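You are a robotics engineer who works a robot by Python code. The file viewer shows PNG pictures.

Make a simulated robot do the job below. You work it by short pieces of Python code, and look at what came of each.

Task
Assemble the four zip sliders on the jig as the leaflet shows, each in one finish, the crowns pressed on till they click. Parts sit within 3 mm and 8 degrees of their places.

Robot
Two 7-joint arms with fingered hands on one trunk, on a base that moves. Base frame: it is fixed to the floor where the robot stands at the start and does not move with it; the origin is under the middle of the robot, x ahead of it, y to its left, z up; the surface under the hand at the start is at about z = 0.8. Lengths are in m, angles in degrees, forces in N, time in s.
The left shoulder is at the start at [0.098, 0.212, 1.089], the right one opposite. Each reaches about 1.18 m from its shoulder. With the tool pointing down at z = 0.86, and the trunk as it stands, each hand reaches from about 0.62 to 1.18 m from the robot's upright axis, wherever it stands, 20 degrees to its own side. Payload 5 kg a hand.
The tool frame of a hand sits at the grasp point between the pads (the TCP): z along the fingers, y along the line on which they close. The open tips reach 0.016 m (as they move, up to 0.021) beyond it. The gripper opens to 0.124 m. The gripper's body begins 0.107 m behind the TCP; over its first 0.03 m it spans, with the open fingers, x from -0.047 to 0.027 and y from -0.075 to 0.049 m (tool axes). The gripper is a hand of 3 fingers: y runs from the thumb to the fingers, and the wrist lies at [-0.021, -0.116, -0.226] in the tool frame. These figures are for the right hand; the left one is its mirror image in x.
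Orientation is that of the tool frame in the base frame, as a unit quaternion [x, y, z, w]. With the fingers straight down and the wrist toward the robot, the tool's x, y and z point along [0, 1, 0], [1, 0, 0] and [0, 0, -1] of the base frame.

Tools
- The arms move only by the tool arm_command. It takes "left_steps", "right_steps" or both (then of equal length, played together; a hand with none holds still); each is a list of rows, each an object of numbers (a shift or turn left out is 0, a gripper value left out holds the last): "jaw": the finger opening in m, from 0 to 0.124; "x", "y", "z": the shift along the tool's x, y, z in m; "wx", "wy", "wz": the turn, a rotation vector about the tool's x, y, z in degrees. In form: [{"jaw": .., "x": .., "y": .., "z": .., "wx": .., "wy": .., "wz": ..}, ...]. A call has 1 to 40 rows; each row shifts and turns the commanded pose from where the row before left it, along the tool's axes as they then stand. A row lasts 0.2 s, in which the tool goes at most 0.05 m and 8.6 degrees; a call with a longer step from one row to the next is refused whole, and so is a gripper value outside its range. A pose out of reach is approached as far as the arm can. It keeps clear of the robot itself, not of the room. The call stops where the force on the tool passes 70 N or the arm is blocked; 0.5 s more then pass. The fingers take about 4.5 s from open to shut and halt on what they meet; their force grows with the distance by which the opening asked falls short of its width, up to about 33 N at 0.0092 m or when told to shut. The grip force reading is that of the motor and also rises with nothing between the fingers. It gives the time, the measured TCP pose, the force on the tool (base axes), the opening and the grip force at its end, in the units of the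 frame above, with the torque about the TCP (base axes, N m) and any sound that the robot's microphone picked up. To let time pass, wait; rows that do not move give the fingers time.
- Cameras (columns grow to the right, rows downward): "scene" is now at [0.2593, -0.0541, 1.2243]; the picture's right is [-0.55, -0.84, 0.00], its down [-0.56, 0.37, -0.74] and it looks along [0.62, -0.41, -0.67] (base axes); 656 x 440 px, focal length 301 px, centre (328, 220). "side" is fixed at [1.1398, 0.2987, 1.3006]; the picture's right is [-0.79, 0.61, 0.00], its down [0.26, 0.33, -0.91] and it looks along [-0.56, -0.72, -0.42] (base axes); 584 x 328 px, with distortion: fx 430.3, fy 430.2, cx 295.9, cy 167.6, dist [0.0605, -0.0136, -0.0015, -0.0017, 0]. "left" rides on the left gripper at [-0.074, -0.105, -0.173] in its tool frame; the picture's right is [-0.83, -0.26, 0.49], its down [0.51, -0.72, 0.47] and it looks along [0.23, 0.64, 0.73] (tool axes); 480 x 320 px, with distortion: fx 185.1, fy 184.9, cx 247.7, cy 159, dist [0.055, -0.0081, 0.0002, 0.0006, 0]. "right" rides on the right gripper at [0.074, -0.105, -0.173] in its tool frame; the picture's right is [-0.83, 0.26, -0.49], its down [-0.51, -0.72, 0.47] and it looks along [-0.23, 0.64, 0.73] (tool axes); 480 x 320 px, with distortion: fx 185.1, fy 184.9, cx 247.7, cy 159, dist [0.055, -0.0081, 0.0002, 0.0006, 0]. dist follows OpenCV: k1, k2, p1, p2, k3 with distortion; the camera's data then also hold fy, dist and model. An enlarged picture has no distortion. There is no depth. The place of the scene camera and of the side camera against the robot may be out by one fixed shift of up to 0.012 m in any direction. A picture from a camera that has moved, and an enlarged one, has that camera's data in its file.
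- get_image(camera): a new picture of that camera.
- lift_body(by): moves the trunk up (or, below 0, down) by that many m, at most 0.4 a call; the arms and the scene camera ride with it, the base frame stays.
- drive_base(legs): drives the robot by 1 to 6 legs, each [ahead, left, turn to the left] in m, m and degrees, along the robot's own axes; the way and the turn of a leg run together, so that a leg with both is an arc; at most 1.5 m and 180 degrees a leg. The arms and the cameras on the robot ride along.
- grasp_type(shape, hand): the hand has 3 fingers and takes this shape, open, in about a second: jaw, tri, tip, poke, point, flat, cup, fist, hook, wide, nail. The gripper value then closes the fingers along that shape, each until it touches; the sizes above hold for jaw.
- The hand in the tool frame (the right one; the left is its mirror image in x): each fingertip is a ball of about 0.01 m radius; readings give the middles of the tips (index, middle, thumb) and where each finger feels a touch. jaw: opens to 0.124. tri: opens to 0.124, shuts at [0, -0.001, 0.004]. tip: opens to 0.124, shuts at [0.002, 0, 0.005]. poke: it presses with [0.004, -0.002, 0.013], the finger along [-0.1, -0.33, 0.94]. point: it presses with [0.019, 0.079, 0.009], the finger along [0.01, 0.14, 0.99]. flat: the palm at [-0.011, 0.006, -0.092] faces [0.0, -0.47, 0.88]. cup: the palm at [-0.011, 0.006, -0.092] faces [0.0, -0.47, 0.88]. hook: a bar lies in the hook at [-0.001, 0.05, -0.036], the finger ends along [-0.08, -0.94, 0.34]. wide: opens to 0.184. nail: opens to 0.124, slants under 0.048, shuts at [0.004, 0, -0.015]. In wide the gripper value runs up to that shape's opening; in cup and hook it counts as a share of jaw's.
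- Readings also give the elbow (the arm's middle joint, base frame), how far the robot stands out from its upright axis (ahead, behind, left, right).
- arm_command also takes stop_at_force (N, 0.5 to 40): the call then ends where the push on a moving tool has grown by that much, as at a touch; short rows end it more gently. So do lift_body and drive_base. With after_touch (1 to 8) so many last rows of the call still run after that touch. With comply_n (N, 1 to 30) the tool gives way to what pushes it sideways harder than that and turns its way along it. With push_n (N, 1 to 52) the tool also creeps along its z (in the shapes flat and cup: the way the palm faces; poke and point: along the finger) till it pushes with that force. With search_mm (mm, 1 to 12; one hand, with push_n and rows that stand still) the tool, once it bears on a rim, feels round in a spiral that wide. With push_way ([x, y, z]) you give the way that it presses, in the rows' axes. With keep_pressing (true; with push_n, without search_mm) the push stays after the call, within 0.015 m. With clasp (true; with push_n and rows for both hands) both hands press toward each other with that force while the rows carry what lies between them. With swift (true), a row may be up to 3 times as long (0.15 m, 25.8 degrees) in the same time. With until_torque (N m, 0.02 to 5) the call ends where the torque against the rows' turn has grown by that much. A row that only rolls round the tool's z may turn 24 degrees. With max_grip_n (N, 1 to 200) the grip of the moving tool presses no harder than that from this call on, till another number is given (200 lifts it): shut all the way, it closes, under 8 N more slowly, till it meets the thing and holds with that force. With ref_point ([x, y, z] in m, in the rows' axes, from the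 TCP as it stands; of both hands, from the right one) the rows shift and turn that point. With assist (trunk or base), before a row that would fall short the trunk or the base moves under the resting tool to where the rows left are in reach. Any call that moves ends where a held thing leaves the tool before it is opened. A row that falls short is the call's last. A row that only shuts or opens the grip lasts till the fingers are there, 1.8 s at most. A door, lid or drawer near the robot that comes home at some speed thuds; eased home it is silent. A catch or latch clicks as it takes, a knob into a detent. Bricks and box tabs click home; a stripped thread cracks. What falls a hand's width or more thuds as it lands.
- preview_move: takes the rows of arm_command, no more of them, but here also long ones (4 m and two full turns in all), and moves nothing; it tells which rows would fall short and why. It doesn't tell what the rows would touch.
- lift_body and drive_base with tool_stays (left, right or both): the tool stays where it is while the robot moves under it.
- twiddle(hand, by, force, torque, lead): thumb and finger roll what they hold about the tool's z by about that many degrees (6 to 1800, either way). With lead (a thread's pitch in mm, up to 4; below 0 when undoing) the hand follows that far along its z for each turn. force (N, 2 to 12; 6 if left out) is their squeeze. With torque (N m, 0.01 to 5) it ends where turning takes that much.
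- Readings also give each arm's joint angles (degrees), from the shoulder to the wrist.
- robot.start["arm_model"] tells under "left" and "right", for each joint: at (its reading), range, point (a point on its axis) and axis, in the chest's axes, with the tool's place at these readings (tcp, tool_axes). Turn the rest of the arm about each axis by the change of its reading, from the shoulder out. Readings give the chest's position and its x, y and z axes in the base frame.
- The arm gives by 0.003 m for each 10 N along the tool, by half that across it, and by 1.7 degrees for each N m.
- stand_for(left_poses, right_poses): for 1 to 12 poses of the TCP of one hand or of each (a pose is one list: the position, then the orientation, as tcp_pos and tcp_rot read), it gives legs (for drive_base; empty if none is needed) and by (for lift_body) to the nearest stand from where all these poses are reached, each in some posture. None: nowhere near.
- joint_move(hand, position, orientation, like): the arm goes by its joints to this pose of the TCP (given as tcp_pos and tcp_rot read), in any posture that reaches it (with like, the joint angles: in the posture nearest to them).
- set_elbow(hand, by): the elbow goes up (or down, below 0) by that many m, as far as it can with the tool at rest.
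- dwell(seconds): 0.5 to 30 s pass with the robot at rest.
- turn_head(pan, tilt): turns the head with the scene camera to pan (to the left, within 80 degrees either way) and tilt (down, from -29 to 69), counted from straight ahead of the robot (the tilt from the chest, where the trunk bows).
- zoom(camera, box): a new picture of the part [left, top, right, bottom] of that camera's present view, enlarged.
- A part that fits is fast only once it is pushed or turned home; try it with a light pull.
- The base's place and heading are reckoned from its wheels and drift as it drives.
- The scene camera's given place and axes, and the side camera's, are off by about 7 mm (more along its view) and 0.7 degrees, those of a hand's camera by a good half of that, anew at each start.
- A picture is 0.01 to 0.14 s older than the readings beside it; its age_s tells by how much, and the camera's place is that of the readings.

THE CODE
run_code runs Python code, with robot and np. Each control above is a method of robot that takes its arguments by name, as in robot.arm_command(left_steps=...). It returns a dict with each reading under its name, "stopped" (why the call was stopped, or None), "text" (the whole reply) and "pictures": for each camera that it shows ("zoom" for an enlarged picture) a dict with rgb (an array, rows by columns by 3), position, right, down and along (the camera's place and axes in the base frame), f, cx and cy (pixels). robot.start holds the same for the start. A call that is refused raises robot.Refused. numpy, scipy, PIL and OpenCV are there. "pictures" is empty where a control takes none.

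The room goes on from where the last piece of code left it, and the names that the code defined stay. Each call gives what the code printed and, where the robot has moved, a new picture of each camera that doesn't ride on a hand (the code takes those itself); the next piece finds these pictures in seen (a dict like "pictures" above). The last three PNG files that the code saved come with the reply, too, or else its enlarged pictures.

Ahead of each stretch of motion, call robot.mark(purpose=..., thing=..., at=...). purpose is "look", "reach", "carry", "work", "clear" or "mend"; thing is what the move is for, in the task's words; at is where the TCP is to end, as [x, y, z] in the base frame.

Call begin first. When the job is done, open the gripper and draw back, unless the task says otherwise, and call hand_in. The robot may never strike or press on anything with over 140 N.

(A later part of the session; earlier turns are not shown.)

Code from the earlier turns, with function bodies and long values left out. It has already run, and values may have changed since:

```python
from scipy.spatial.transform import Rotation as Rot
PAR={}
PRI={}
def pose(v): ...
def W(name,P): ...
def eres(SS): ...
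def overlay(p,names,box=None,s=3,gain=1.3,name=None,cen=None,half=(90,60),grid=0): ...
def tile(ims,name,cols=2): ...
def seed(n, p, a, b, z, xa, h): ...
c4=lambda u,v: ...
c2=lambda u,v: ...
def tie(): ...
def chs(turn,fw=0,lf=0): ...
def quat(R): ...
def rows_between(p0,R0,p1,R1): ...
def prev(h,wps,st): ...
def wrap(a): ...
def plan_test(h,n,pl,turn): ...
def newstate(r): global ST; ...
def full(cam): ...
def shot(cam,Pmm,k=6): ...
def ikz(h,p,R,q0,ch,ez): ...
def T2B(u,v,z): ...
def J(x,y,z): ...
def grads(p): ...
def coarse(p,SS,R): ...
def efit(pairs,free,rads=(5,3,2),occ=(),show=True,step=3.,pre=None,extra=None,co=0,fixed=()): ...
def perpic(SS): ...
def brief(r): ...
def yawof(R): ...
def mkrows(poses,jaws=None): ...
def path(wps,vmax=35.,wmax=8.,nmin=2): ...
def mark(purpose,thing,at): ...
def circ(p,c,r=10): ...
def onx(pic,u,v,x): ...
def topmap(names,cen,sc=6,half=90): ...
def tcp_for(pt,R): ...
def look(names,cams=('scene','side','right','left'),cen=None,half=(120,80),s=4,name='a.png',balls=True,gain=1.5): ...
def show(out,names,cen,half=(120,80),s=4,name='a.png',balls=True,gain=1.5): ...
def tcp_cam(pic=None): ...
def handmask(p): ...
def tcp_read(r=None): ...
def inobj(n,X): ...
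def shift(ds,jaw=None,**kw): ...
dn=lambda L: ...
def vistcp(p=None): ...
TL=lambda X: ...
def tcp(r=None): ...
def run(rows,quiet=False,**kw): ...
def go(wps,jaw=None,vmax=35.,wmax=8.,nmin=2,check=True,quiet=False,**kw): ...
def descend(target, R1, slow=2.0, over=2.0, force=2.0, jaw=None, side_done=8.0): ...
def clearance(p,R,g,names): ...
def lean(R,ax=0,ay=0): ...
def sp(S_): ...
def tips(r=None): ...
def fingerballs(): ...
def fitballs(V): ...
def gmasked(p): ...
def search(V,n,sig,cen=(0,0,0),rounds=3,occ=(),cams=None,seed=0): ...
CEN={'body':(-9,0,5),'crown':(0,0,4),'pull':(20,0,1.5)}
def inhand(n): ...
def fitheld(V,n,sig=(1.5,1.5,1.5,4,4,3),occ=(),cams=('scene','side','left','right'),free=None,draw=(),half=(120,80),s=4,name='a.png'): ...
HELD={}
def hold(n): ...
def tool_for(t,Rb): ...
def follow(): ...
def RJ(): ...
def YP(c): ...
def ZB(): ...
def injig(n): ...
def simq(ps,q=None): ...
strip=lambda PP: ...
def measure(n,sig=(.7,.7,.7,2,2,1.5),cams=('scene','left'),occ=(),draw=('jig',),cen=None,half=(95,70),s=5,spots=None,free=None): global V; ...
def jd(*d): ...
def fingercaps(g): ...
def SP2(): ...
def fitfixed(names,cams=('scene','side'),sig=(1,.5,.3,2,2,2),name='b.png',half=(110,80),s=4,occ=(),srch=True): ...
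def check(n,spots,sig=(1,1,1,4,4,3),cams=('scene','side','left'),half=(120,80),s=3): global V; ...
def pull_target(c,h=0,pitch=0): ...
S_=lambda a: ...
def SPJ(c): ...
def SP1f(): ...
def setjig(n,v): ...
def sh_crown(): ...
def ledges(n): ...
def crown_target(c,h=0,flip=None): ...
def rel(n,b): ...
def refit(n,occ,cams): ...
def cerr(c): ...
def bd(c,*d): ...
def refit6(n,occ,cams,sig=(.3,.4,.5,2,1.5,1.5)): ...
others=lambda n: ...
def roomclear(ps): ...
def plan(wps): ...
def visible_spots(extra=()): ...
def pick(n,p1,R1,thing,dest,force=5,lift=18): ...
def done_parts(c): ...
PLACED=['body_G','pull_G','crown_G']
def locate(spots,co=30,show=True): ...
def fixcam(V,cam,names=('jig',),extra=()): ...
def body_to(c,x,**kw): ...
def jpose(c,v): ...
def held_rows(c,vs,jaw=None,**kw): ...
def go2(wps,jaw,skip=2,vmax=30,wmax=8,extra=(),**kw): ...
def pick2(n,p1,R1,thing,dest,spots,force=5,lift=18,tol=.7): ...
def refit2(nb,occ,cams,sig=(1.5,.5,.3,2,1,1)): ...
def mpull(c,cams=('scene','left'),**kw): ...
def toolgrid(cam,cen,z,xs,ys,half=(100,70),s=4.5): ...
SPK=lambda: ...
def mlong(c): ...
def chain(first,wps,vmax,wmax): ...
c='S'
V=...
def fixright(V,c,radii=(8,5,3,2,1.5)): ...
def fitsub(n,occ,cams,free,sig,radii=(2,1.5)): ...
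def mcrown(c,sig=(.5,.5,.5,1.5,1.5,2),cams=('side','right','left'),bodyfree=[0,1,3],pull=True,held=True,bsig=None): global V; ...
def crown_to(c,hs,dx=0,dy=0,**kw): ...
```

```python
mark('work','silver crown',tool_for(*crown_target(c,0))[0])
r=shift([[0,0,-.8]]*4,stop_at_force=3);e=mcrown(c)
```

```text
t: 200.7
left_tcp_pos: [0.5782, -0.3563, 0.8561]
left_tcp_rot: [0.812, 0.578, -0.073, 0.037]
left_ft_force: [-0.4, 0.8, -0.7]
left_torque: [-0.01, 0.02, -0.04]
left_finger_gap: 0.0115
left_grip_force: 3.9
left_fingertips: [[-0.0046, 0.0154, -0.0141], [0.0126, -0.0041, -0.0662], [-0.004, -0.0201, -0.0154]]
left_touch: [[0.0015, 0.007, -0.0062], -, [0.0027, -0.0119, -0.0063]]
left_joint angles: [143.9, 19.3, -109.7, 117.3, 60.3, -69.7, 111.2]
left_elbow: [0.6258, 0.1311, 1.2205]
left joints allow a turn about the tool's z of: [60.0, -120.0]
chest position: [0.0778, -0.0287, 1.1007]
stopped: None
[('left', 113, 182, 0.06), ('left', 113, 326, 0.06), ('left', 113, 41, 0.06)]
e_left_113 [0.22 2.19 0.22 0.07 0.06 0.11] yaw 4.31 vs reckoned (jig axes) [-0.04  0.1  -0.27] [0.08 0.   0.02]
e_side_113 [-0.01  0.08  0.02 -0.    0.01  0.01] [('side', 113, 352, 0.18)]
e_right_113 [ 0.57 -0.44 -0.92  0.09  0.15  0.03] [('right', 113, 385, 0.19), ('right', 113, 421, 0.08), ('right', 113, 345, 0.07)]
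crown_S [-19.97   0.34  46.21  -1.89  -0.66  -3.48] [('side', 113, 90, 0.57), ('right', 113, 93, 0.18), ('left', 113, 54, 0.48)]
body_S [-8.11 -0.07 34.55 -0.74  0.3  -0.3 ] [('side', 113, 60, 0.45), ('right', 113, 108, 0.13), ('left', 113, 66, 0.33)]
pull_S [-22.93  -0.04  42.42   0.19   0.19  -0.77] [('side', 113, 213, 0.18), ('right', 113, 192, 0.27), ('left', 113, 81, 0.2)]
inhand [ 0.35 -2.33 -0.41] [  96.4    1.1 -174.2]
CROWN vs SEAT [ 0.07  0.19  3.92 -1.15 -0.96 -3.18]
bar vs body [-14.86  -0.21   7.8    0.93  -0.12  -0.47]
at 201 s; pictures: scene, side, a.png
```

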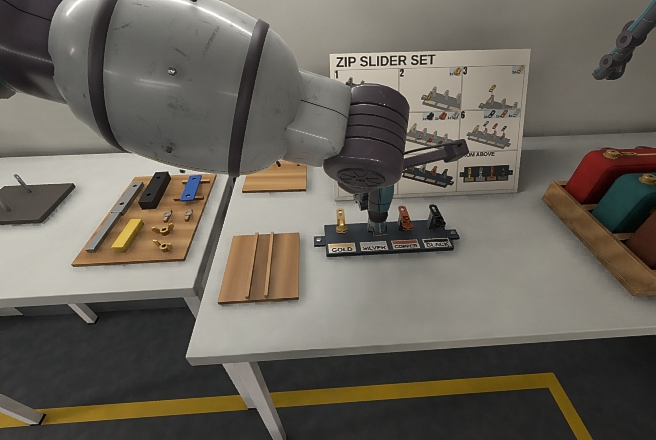

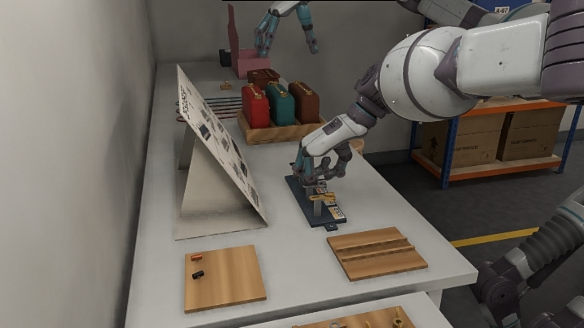

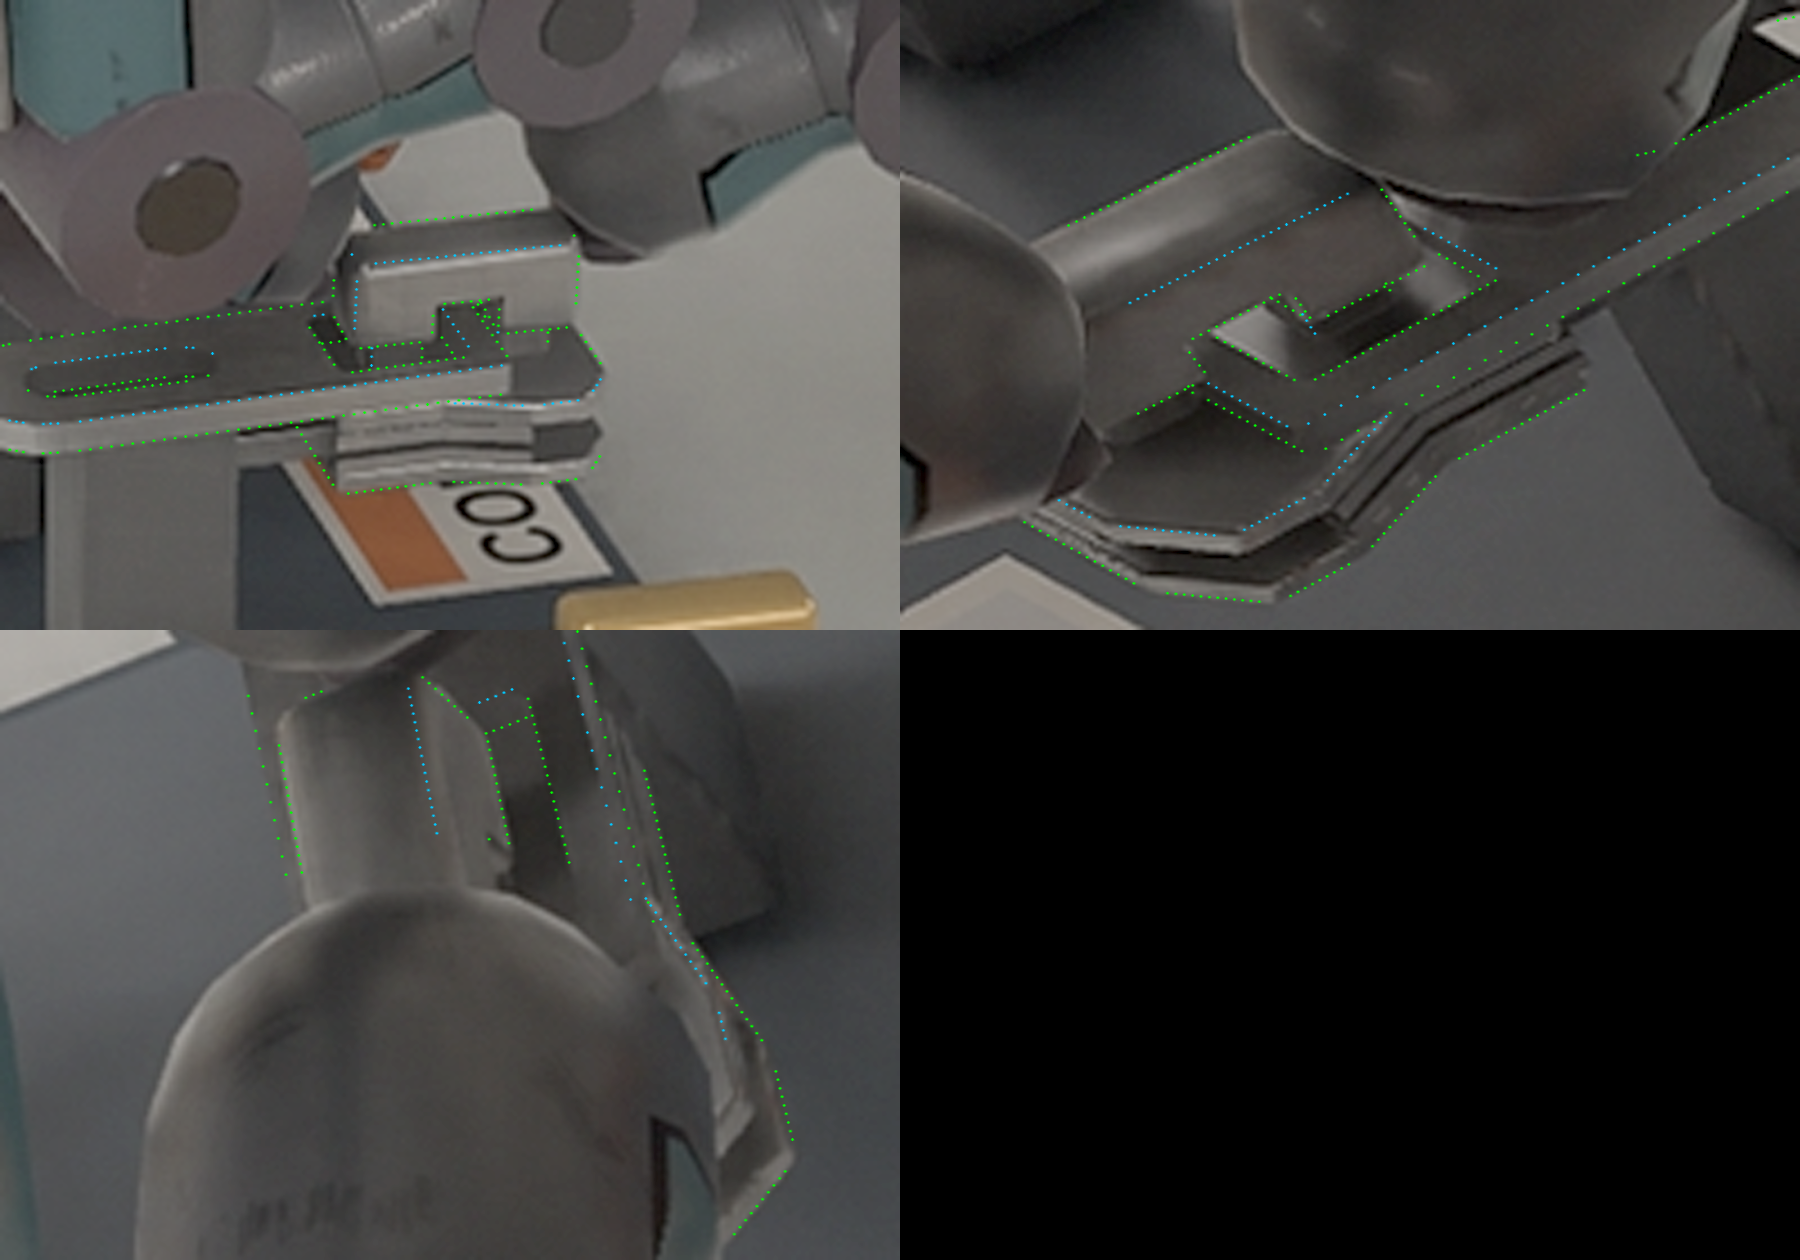

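```python
r=shift([bd(c,-.75,-.05,-.2),[0,0,-.85],[0,0,-.85]],stop_at_force=3);e=mcrown(c,bsig=(.6,.3,.1,1.5,.5,.5))
```

```text
t: 201.6
left_tcp_pos: [0.5764, -0.3563, 0.8543]
left_tcp_rot: [0.812, 0.578, -0.073, 0.037]
left_ft_force: [0.0, -0.1, -0.2]
left_torque: [0.02, 0.01, -0.01]
left_finger_gap: 0.0115
left_grip_force: 4.0
left_fingertips: [[-0.0046, 0.0154, -0.0141], [0.0126, -0.0041, -0.0662], [-0.004, -0.0201, -0.0154]]
left_touch: [[0.0009, 0.0071, -0.0063], -, [0.0018, -0.012, -0.006]]
left_joint angles: [143.7, 19.3, -109.7, 117.3, 60.0, -69.7, 111.3]
left_elbow: [0.6273, 0.1318, 1.2167]
left joints allow a turn about the tool's z of: [60.0, -120.0]
chest position: [0.0778, -0.0287, 1.1007]
stopped: None
[('left', 114, 181, 0.07), ('left', 114, 321, 0.06), ('left', 114, 48, 0.08)]
e_left_114 [ 0.03  0.36  0.54 -0.05  0.08  0.03] yaw 4.3 vs reckoned (jig axes) [ 0.61  0.02 -0.24] [-0.03 -0.1  -0.01]
e_side_114 [-0.01  0.08  0.02 -0.    0.01  0.01] [('side', 114, 351, 0.18)]
e_right_114 [ 0.17 -0.44 -0.99  0.09  0.11  0.04] [('right', 114, 373, 0.21), ('right', 114, 427, 0.08), ('right', 114, 347, 0.07)]
crown_S [-20.16   0.33  44.03  -1.38   0.22  -3.19] [('side', 114, 81, 0.36), ('right', 114, 97, 0.26), ('left', 114, 59, 0.52)]
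body_S [-8.08  0.15 34.69 -0.94 -0.01  0.97] [('side', 114, 51, 0.38), ('right', 114, 94, 0.19), ('left', 114, 53, 0.29)]
pull_S [-22.98  -0.06  42.51   0.27   0.39  -0.48] [('side', 114, 178, 0.21), ('right', 114, 176, 0.25), ('left', 114, 88, 0.33)]
inhand [ 0.37 -2.38 -0.37] [  95.7    0.2 -173.9]
CROWN vs SEAT [-0.08  0.14  1.65 -0.45  0.22 -4.16]
bar vs body [-14.89  -0.32   7.82   1.2    0.42  -1.46]
at 202 s; pictures: scene, side, a.png
```

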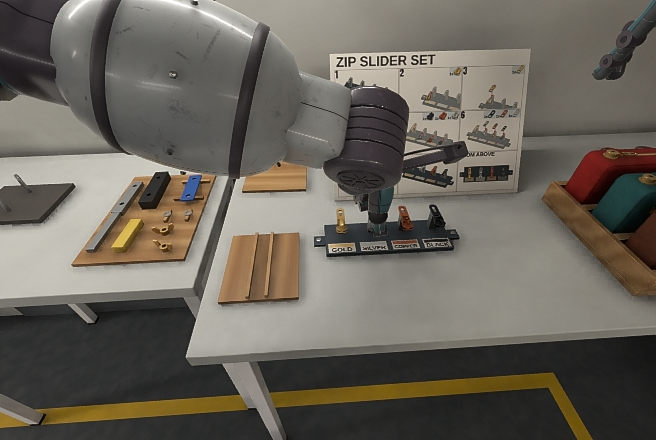

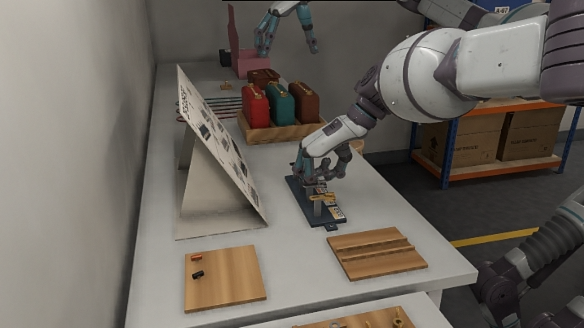

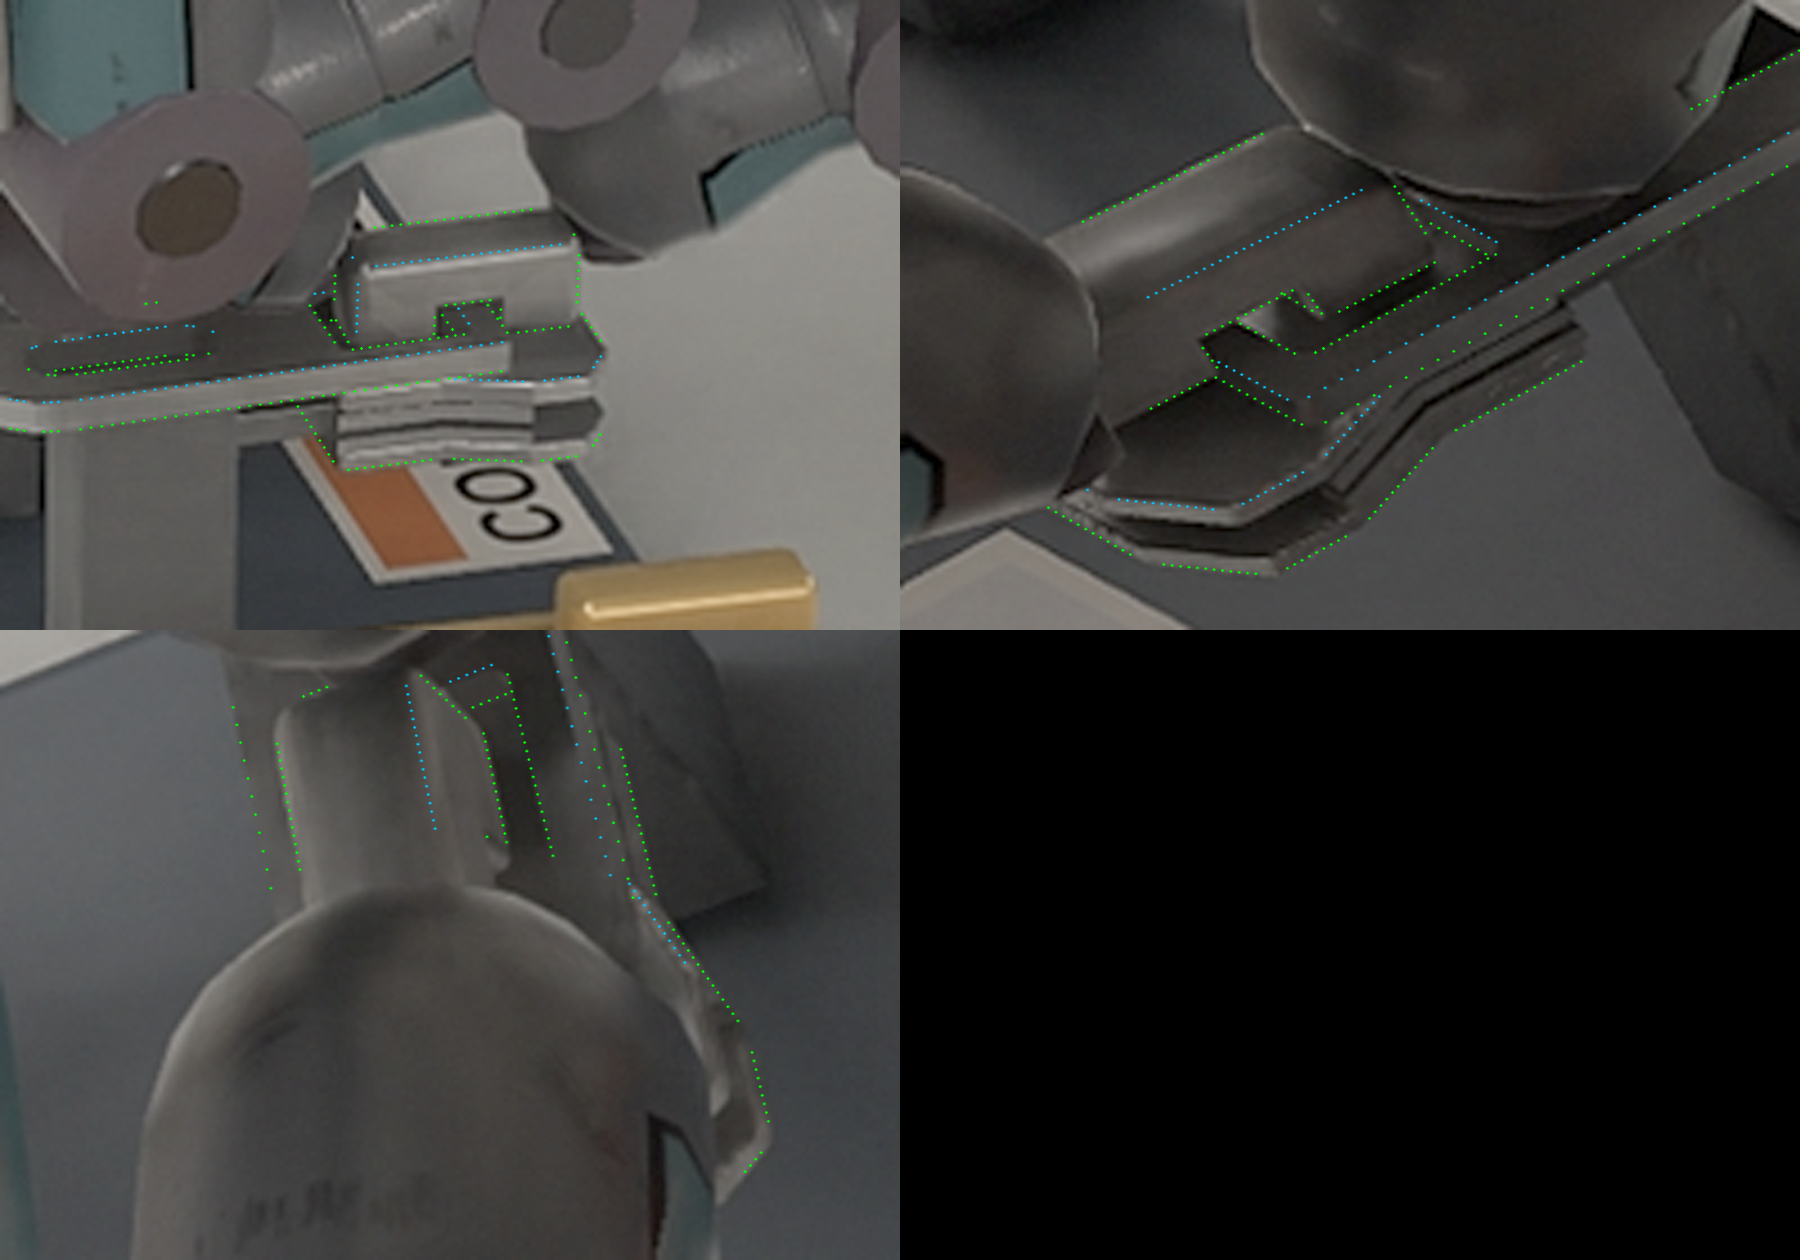

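```python
r=shift([[0,0,-.7]]*3+[[0,0,0]]*2,stop_at_force=5);print([l for l in r['text'].split('\n') if 'heard' in l or 'sound' in l]);e=mcrown(c)
```

```text
t: 202.8
left_tcp_pos: [0.5766, -0.3574, 0.8535]
left_tcp_rot: [0.812, 0.578, -0.073, 0.037]
left_ft_force: [1.0, 0.0, 2.2]
left_mean force: [0.68, 0.14, 2.64]
left_torque: [0.04, -0.02, 0.01]
left_finger_gap: 0.0116
left_grip_force: 3.9
left_fingertips: [[-0.0046, 0.0154, -0.0141], [0.0126, -0.0041, -0.0662], [-0.0026, -0.0199, -0.0149]]
left_touch: [[0.0008, 0.0075, -0.0062], -, [0.0023, -0.0125, -0.0062]]
left_joint angles: [143.5, 19.1, -109.7, 117.2, 59.9, -69.8, 111.4]
left_elbow: [0.6268, 0.1301, 1.2178]
left joints allow a turn about the tool's z of: [60.0, -120.0]
chest position: [0.0777, -0.0286, 1.1007]
heard: snap
stopped: None
['heard: snap']
[('left', 115, 175, 0.07), ('left', 115, 323, 0.06), ('left', 115, 45, 0.08)]
e_left_115 [-0.42  1.33  0.36  0.06  0.13 -0.05] yaw 4.32 vs reckoned (jig axes) [ 0.05 -0.78  0.77] [ 0.03 -0.02  0.02]
e_side_115 [-0.    0.04  0.02 -0.    0.01  0.01] [('side', 115, 355, 0.18)]
e_right_115 [ 0.46 -0.42 -1.17  0.08  0.13  0.06] [('right', 115, 369, 0.24), ('right', 115, 420, 0.08), ('right', 115, 346, 0.06)]
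crown_S [-20.13  -0.23  42.66  -1.2    0.55  -1.31] [('side', 115, 73, 0.36), ('right', 115, 82, 0.27), ('left', 115, 64, 0.45)]
body_S [-7.44 -0.68 34.69 -3.55 -0.01  0.97] [('side', 115, 51, 0.65), ('right', 115, 82, 0.6), ('left', 115, 59, 0.61)]
pull_S [-22.93   0.01  42.43   0.11   0.29  -0.32] [('side', 115, 158, 0.15), ('right', 115, 167, 0.28), ('left', 115, 83, 0.13)]
inhand [ 0.59 -2.38 -0.37] [  95.5   -0.1 -172. ]
CROWN vs SEAT [-0.69 -0.21  0.29  2.34  0.59 -2.28]
bar vs body [-15.5   -0.15   7.74   3.65   0.35  -1.29]
at 203 s; pictures: scene, side, a.png
```

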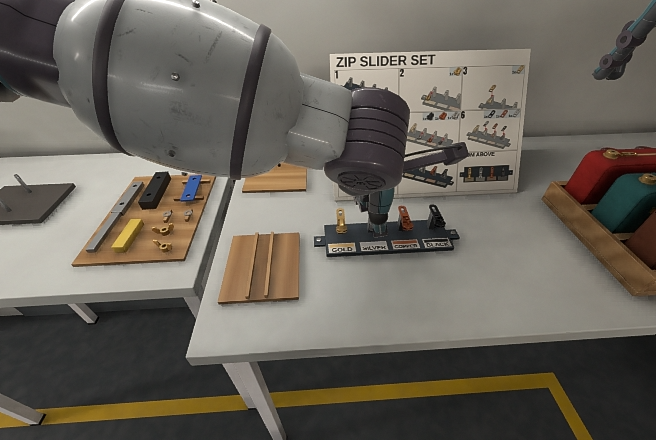

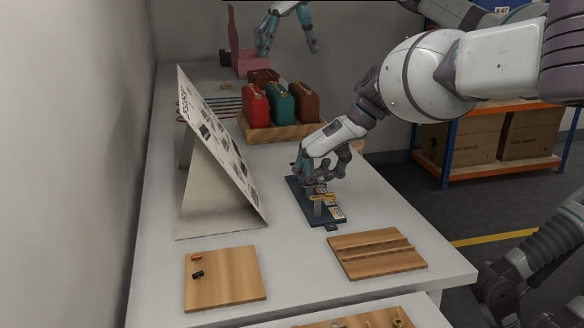

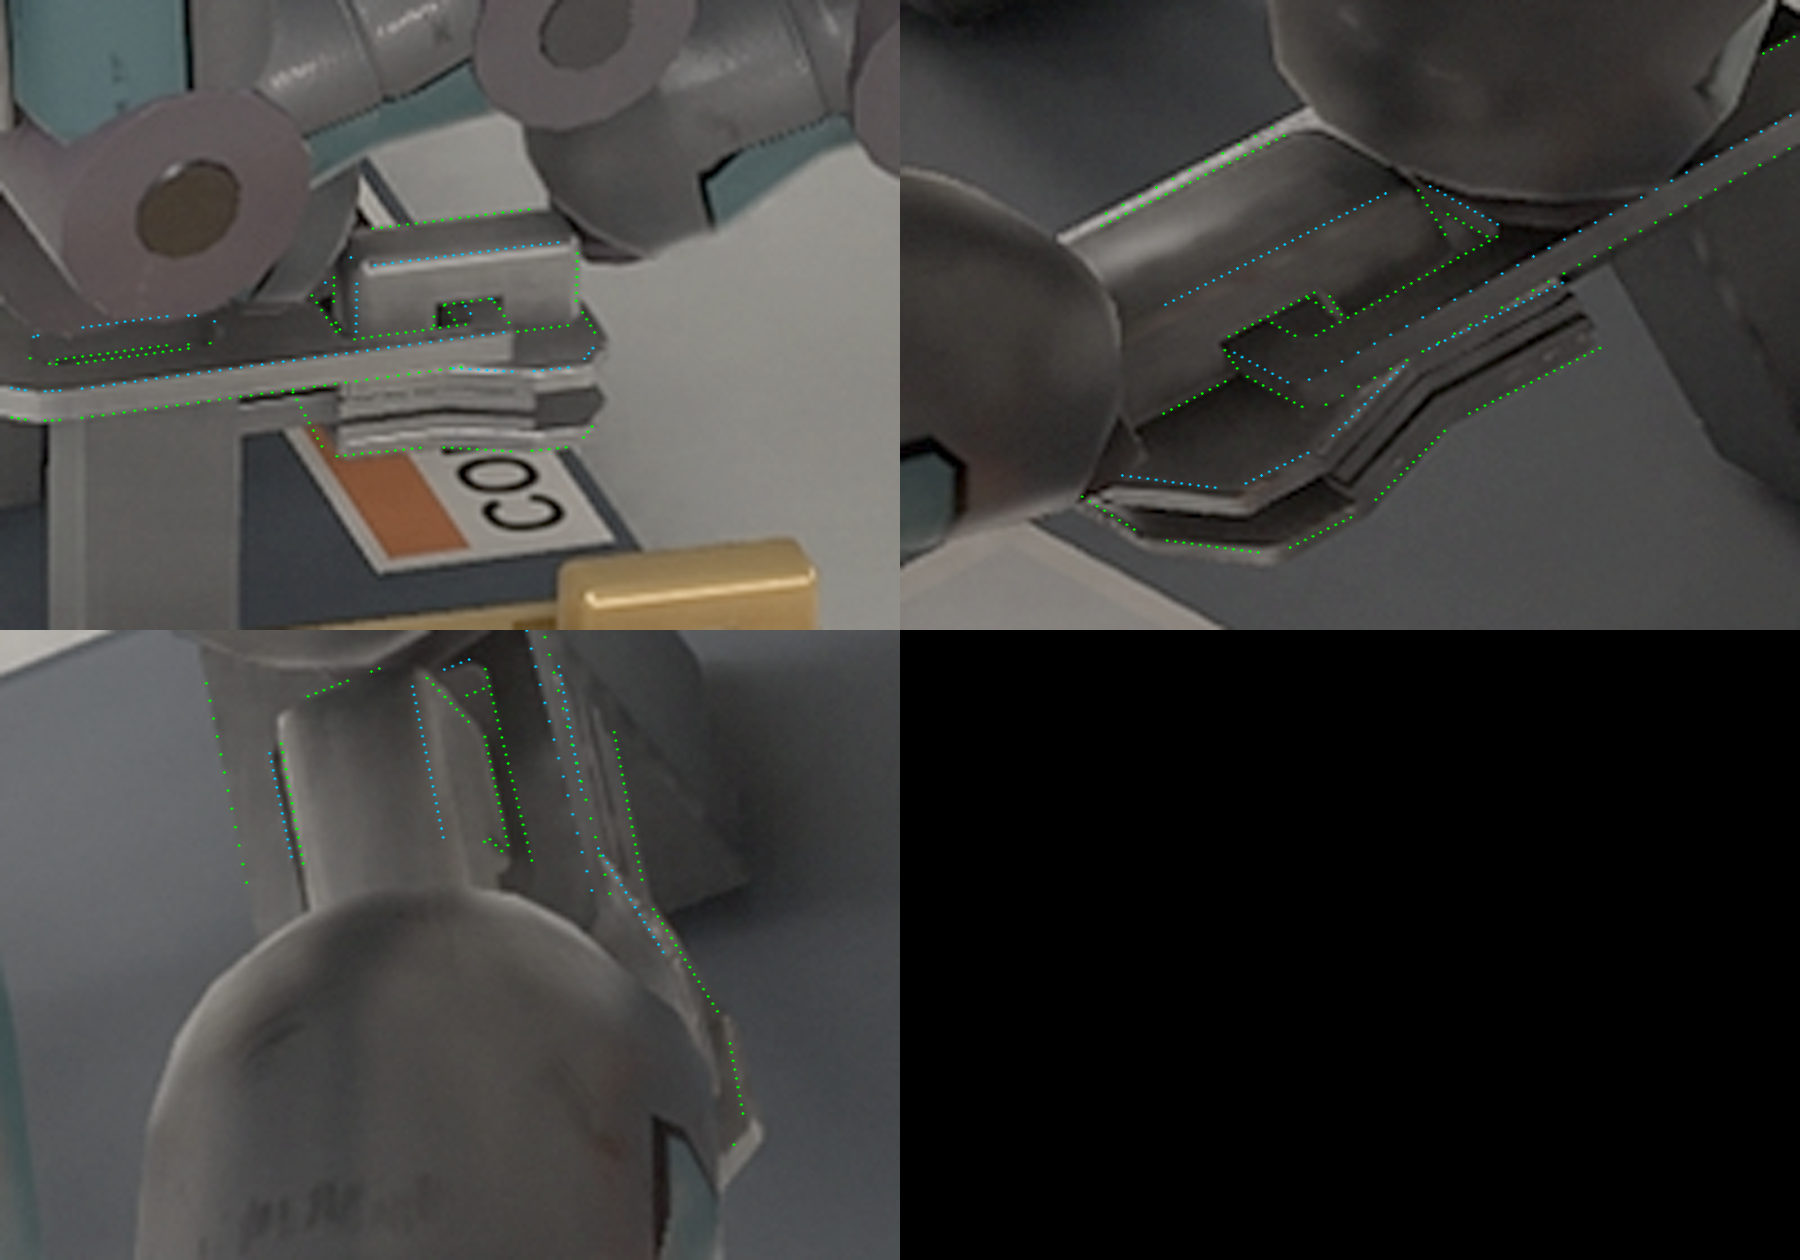

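```python
setjig('body_S',[-8.1,-.4,34.42,-1.2,0,0]);fitsub('body_S',['crown_S','pull_S'],list(V),None,[.3,.5,.3,1.5,1,1.5]);cerr(c)
r=shift([jd(.15,.05,.7)]*4+[[0,0,0]]*3);print([l for l in r['text'].split('\n') if 'heard' in l or 'sound' in l])
def crownfirst(c,held=True,h0=.6):
    # measure the crown, then start the body fit from where the crown says it is and let the pictures decide
    e=mcrown(c,sig=(.6,.5,.7,1.5,1.5,2),bodyfree=[0],pull=False,held=held)
    n='crown_'+c;b='body_'+c;t,Rr=pose(PAR[n]);v=injig(n);setjig(b,[v[0]+12,v[1]+12*np.sin(np.radians(v[3])),min(35.3,max(34.4,v[2]-7.68-h0)),v[3],0,0])
    search(V,b,(.4,.4,.5,1.5,1.5,2),CEN['body'],occ=['jig',n,'pull_'+c]);fitsub(b,[n,'pull_'+c],list(V),None,[.5,.5,.5,1.5,1.5,2]);fitsub('pull_'+c,[n,b],list(V),None,[.5,.5,.5,1.5,1.5,1.5],(4,2,1.5));e=cerr(c);print('bar vs body',np.round(rel('pull_'+c,b),2))
    show(V,[n,b,'pull_'+c],W(n,[0,0,0]),(100,70),4.5,balls=False);return e
e=crownfirst(c)
```

```text
body_S [-8.23 -0.52 34.51 -1.38 -0.36 -0.36] [('side', 115, 50, 0.47), ('right', 115, 105, 0.25), ('left', 115, 57, 0.37)]
CROWN vs SEAT [ 0.15 -0.05  0.54  0.19  0.9  -0.94]
t: 204.3
left_tcp_pos: [0.5771, -0.3569, 0.8552]
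left_tcp_rot: [0.812, 0.578, -0.073, 0.037]
left_ft_force: [0.3, 0.9, -2.3]
left_mean force: [0.14, -0.07, -1.65]
left_torque: [-0.05, 0.05, 0.0]
left_finger_gap: 0.011
left_grip_force: 3.7
left_fingertips: [[-0.0048, 0.0139, -0.0141], [0.0127, -0.004, -0.0671], [-0.0041, -0.0196, -0.0158]]
left_touch: [[0.0011, 0.0073, -0.0057], -, [0.0007, -0.0122, -0.0049]]
left_joint angles: [143.6, 19.2, -109.6, 117.3, 60.0, -69.9, 111.3]
left_elbow: [0.6268, 0.1301, 1.2178]
left joints allow a turn about the tool's z of: [60.0, -120.0]
chest position: [0.078, -0.0287, 1.1006]
stopped: None
[]
[('left', 116, 177, 0.06), ('left', 116, 319, 0.06), ('left', 116, 40, 0.11)]
e_left_116 [0.03 1.97 1.14 0.06 0.09 0.03] yaw 4.33 vs reckoned (jig axes) [-0.8  -0.11 -1.61] [0.06 0.02 0.01]
e_side_116 [-0.01  0.07  0.02 -0.    0.01  0.01] [('side', 116, 354, 0.18)]
e_right_116 [ 0.62 -1.05 -1.88  0.16  0.12  0.07] [('right', 116, 364, 0.27), ('right', 116, 421, 0.1), ('right', 116, 349, 0.08)]
crown_S [-20.4   -0.79  43.41   2.34  -0.09  -0.22] [('side', 116, 76, 0.38), ('right', 116, 87, 0.27), ('left', 116, 53, 0.6)]
body_S [-8.25 -0.53 34.51 -1.38 -0.36 -0.36] [('side', 116, 35, 0.57), ('right', 116, 90, 0.51), ('left', 116, 53, 0.67)]
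inhand [ 0.03 -2.48  0.18] [  92.1    1.1 -171.1]
CROWN vs SEAT [-0.09 -0.61  1.28  3.72  0.25  0.16]
bar vs body [-14.64   0.13   8.01   1.49   0.63   0.05]
body_S [-8.46 -0.22 35.85  1.12 -1.69  5.55] [('side', 116, 32, 0.69), ('right', 116, 122, 0.53), ('left', 116, 74, 0.44)]
pull_S [-22.93  -0.01  43.08   0.14   1.3    0.27] [('side', 116, 163, 0.17), ('right', 116, 162, 0.2), ('left', 116, 84, 0.17)]
CROWN vs SEAT [ 0.28  0.43  0.22  1.05  1.71 -5.74]
bar vs body [-14.24   1.23   7.57  -1.26   2.88  -5.32]
at 204 s; pictures: scene, side, a.png
```

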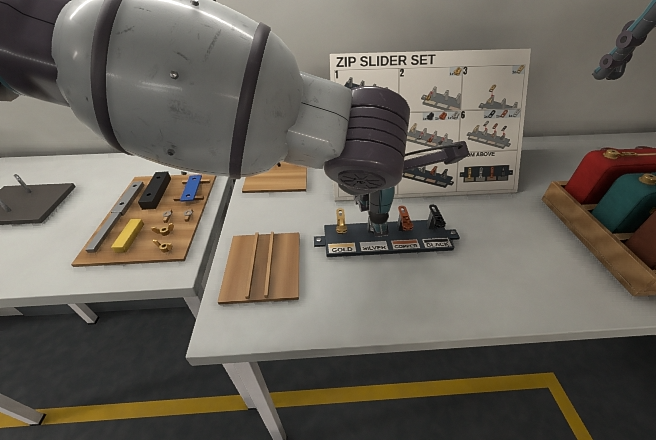

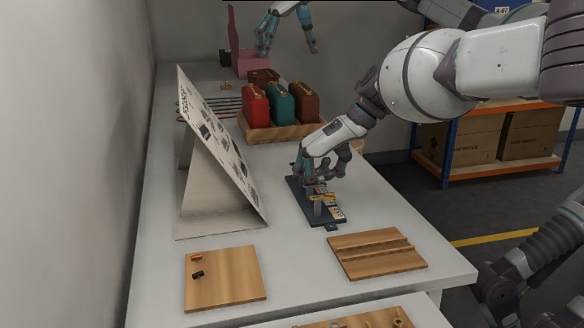

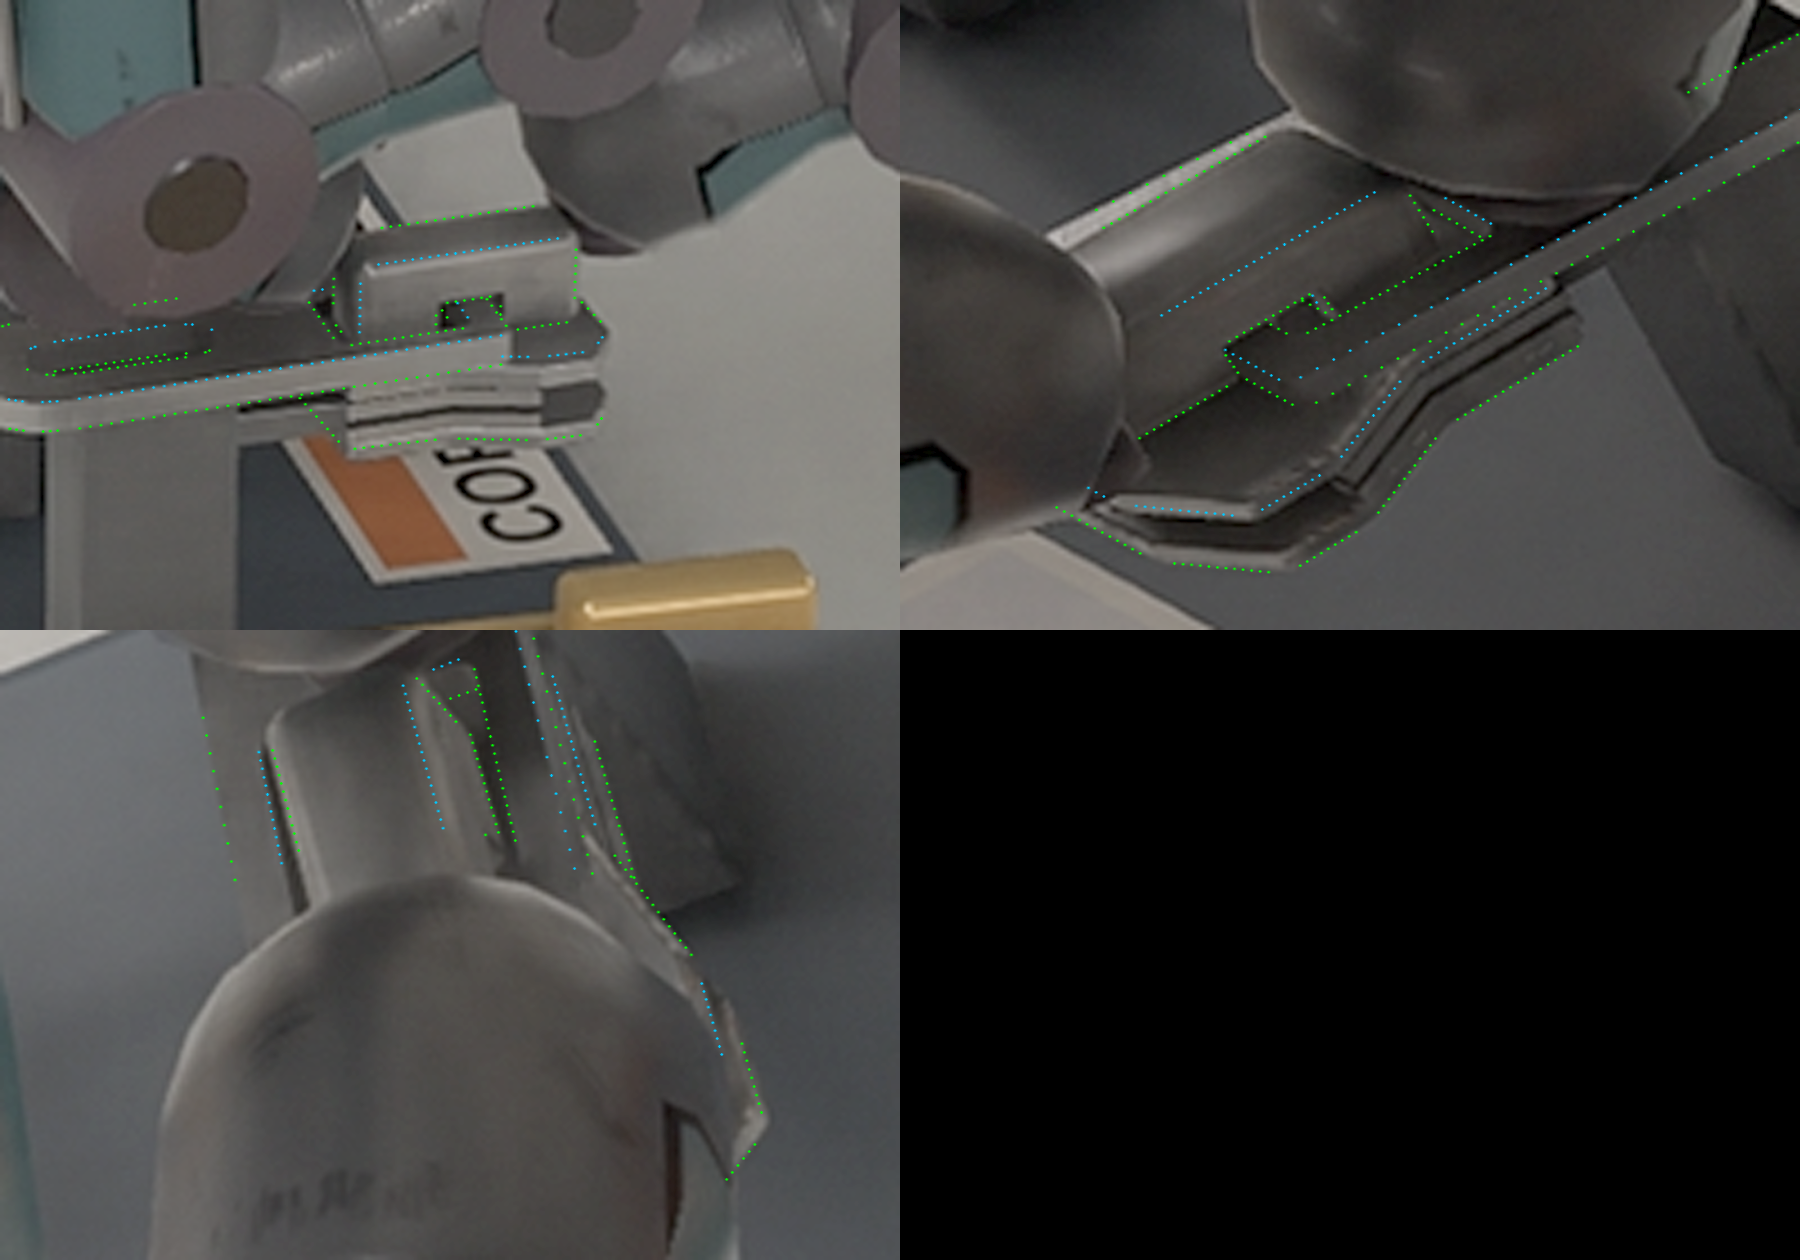

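```python
mark('clear','silver crown',tcp()[0]+[0,0,20])
p,R=tcp();r=run(mkrows([(p+jd(.5,.4,-1.1),R)],[None])+[dict(jaw=0.025)]);HELD.clear();PLACED.append('crown_S')
setjig('crown_S',[-20.2,-.5,42.7,1.5,0,0]);setjig('body_S',[-8.2,-.2,34.45,1.5,0,0]);setjig('pull_S',[-22.9,0,42.38,.1,.1,0])
def final(c,cams=('side','right','left')):
    e=mcrown(c,sig=(.5,.5,.2,2,1,1),cams=cams,bodyfree=[0,1,3],held=False,bsig=(.5,.4,.05,2,.3,.3));return e
e=final(c)
```

```text
t: 205.7
left_tcp_pos: [0.5772, -0.3569, 0.8553]
left_tcp_rot: [0.812, 0.578, -0.073, 0.037]
left_ft_force: [-0.9, 0.4, -0.1]
left_torque: [0.0, 0.03, 0.01]
left_finger_gap: 0.0259
left_grip_force: 0.1
left_fingertips: [[-0.0043, 0.0223, -0.0139], [0.0135, -0.0042, -0.0575], [-0.0035, -0.0247, -0.0169]]
left_joint angles: [143.6, 19.2, -109.6, 117.3, 60.0, -69.9, 111.3]
left_elbow: [0.6268, 0.1301, 1.2178]
left joints allow a turn about the tool's z of: [60.0, -120.0]
chest position: [0.0778, -0.0287, 1.1007]
stopped: None
[('left', 117, 178, 0.07), ('left', 117, 321, 0.07), ('left', 117, 41, 0.12)]
e_left_117 [0.13 1.97 1.17 0.06 0.09 0.02] yaw 4.34 vs reckoned (jig axes) [-0.45 -0.43  1.15] [-0.01 -0.02  0.01]
e_side_117 [ 0.    0.03  0.02 -0.    0.01  0.01] [('side', 117, 333, 0.15)]
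e_right_117 [ 0.75 -0.79 -1.35  0.13  0.15  0.07] [('right', 117, 380, 0.18), ('right', 117, 413, 0.08), ('right', 117, 345, 0.07)]
crown_S [-20.21  -0.7   42.75   2.2    0.26  -0.97] [('side', 117, 86, 0.43), ('right', 117, 124, 0.32), ('left', 117, 105, 0.6)]
body_S [-8.37 -0.02 34.41  1.64  0.17  3.44] [('side', 117, 46, 0.39), ('right', 117, 120, 0.61), ('left', 117, 66, 0.42)]
pull_S [-23.     0.02  42.42   0.18   0.39   0.19] [('side', 117, 159, 0.15), ('right', 117, 184, 0.17), ('left', 117, 151, 0.29)]
CROWN vs SEAT [ 0.12  0.15  0.63  0.55  0.13 -4.41]
bar vs body [-14.65   0.93   7.93  -1.47   0.13  -3.25]
at 206 s; pictures: scene, side, a.png
```

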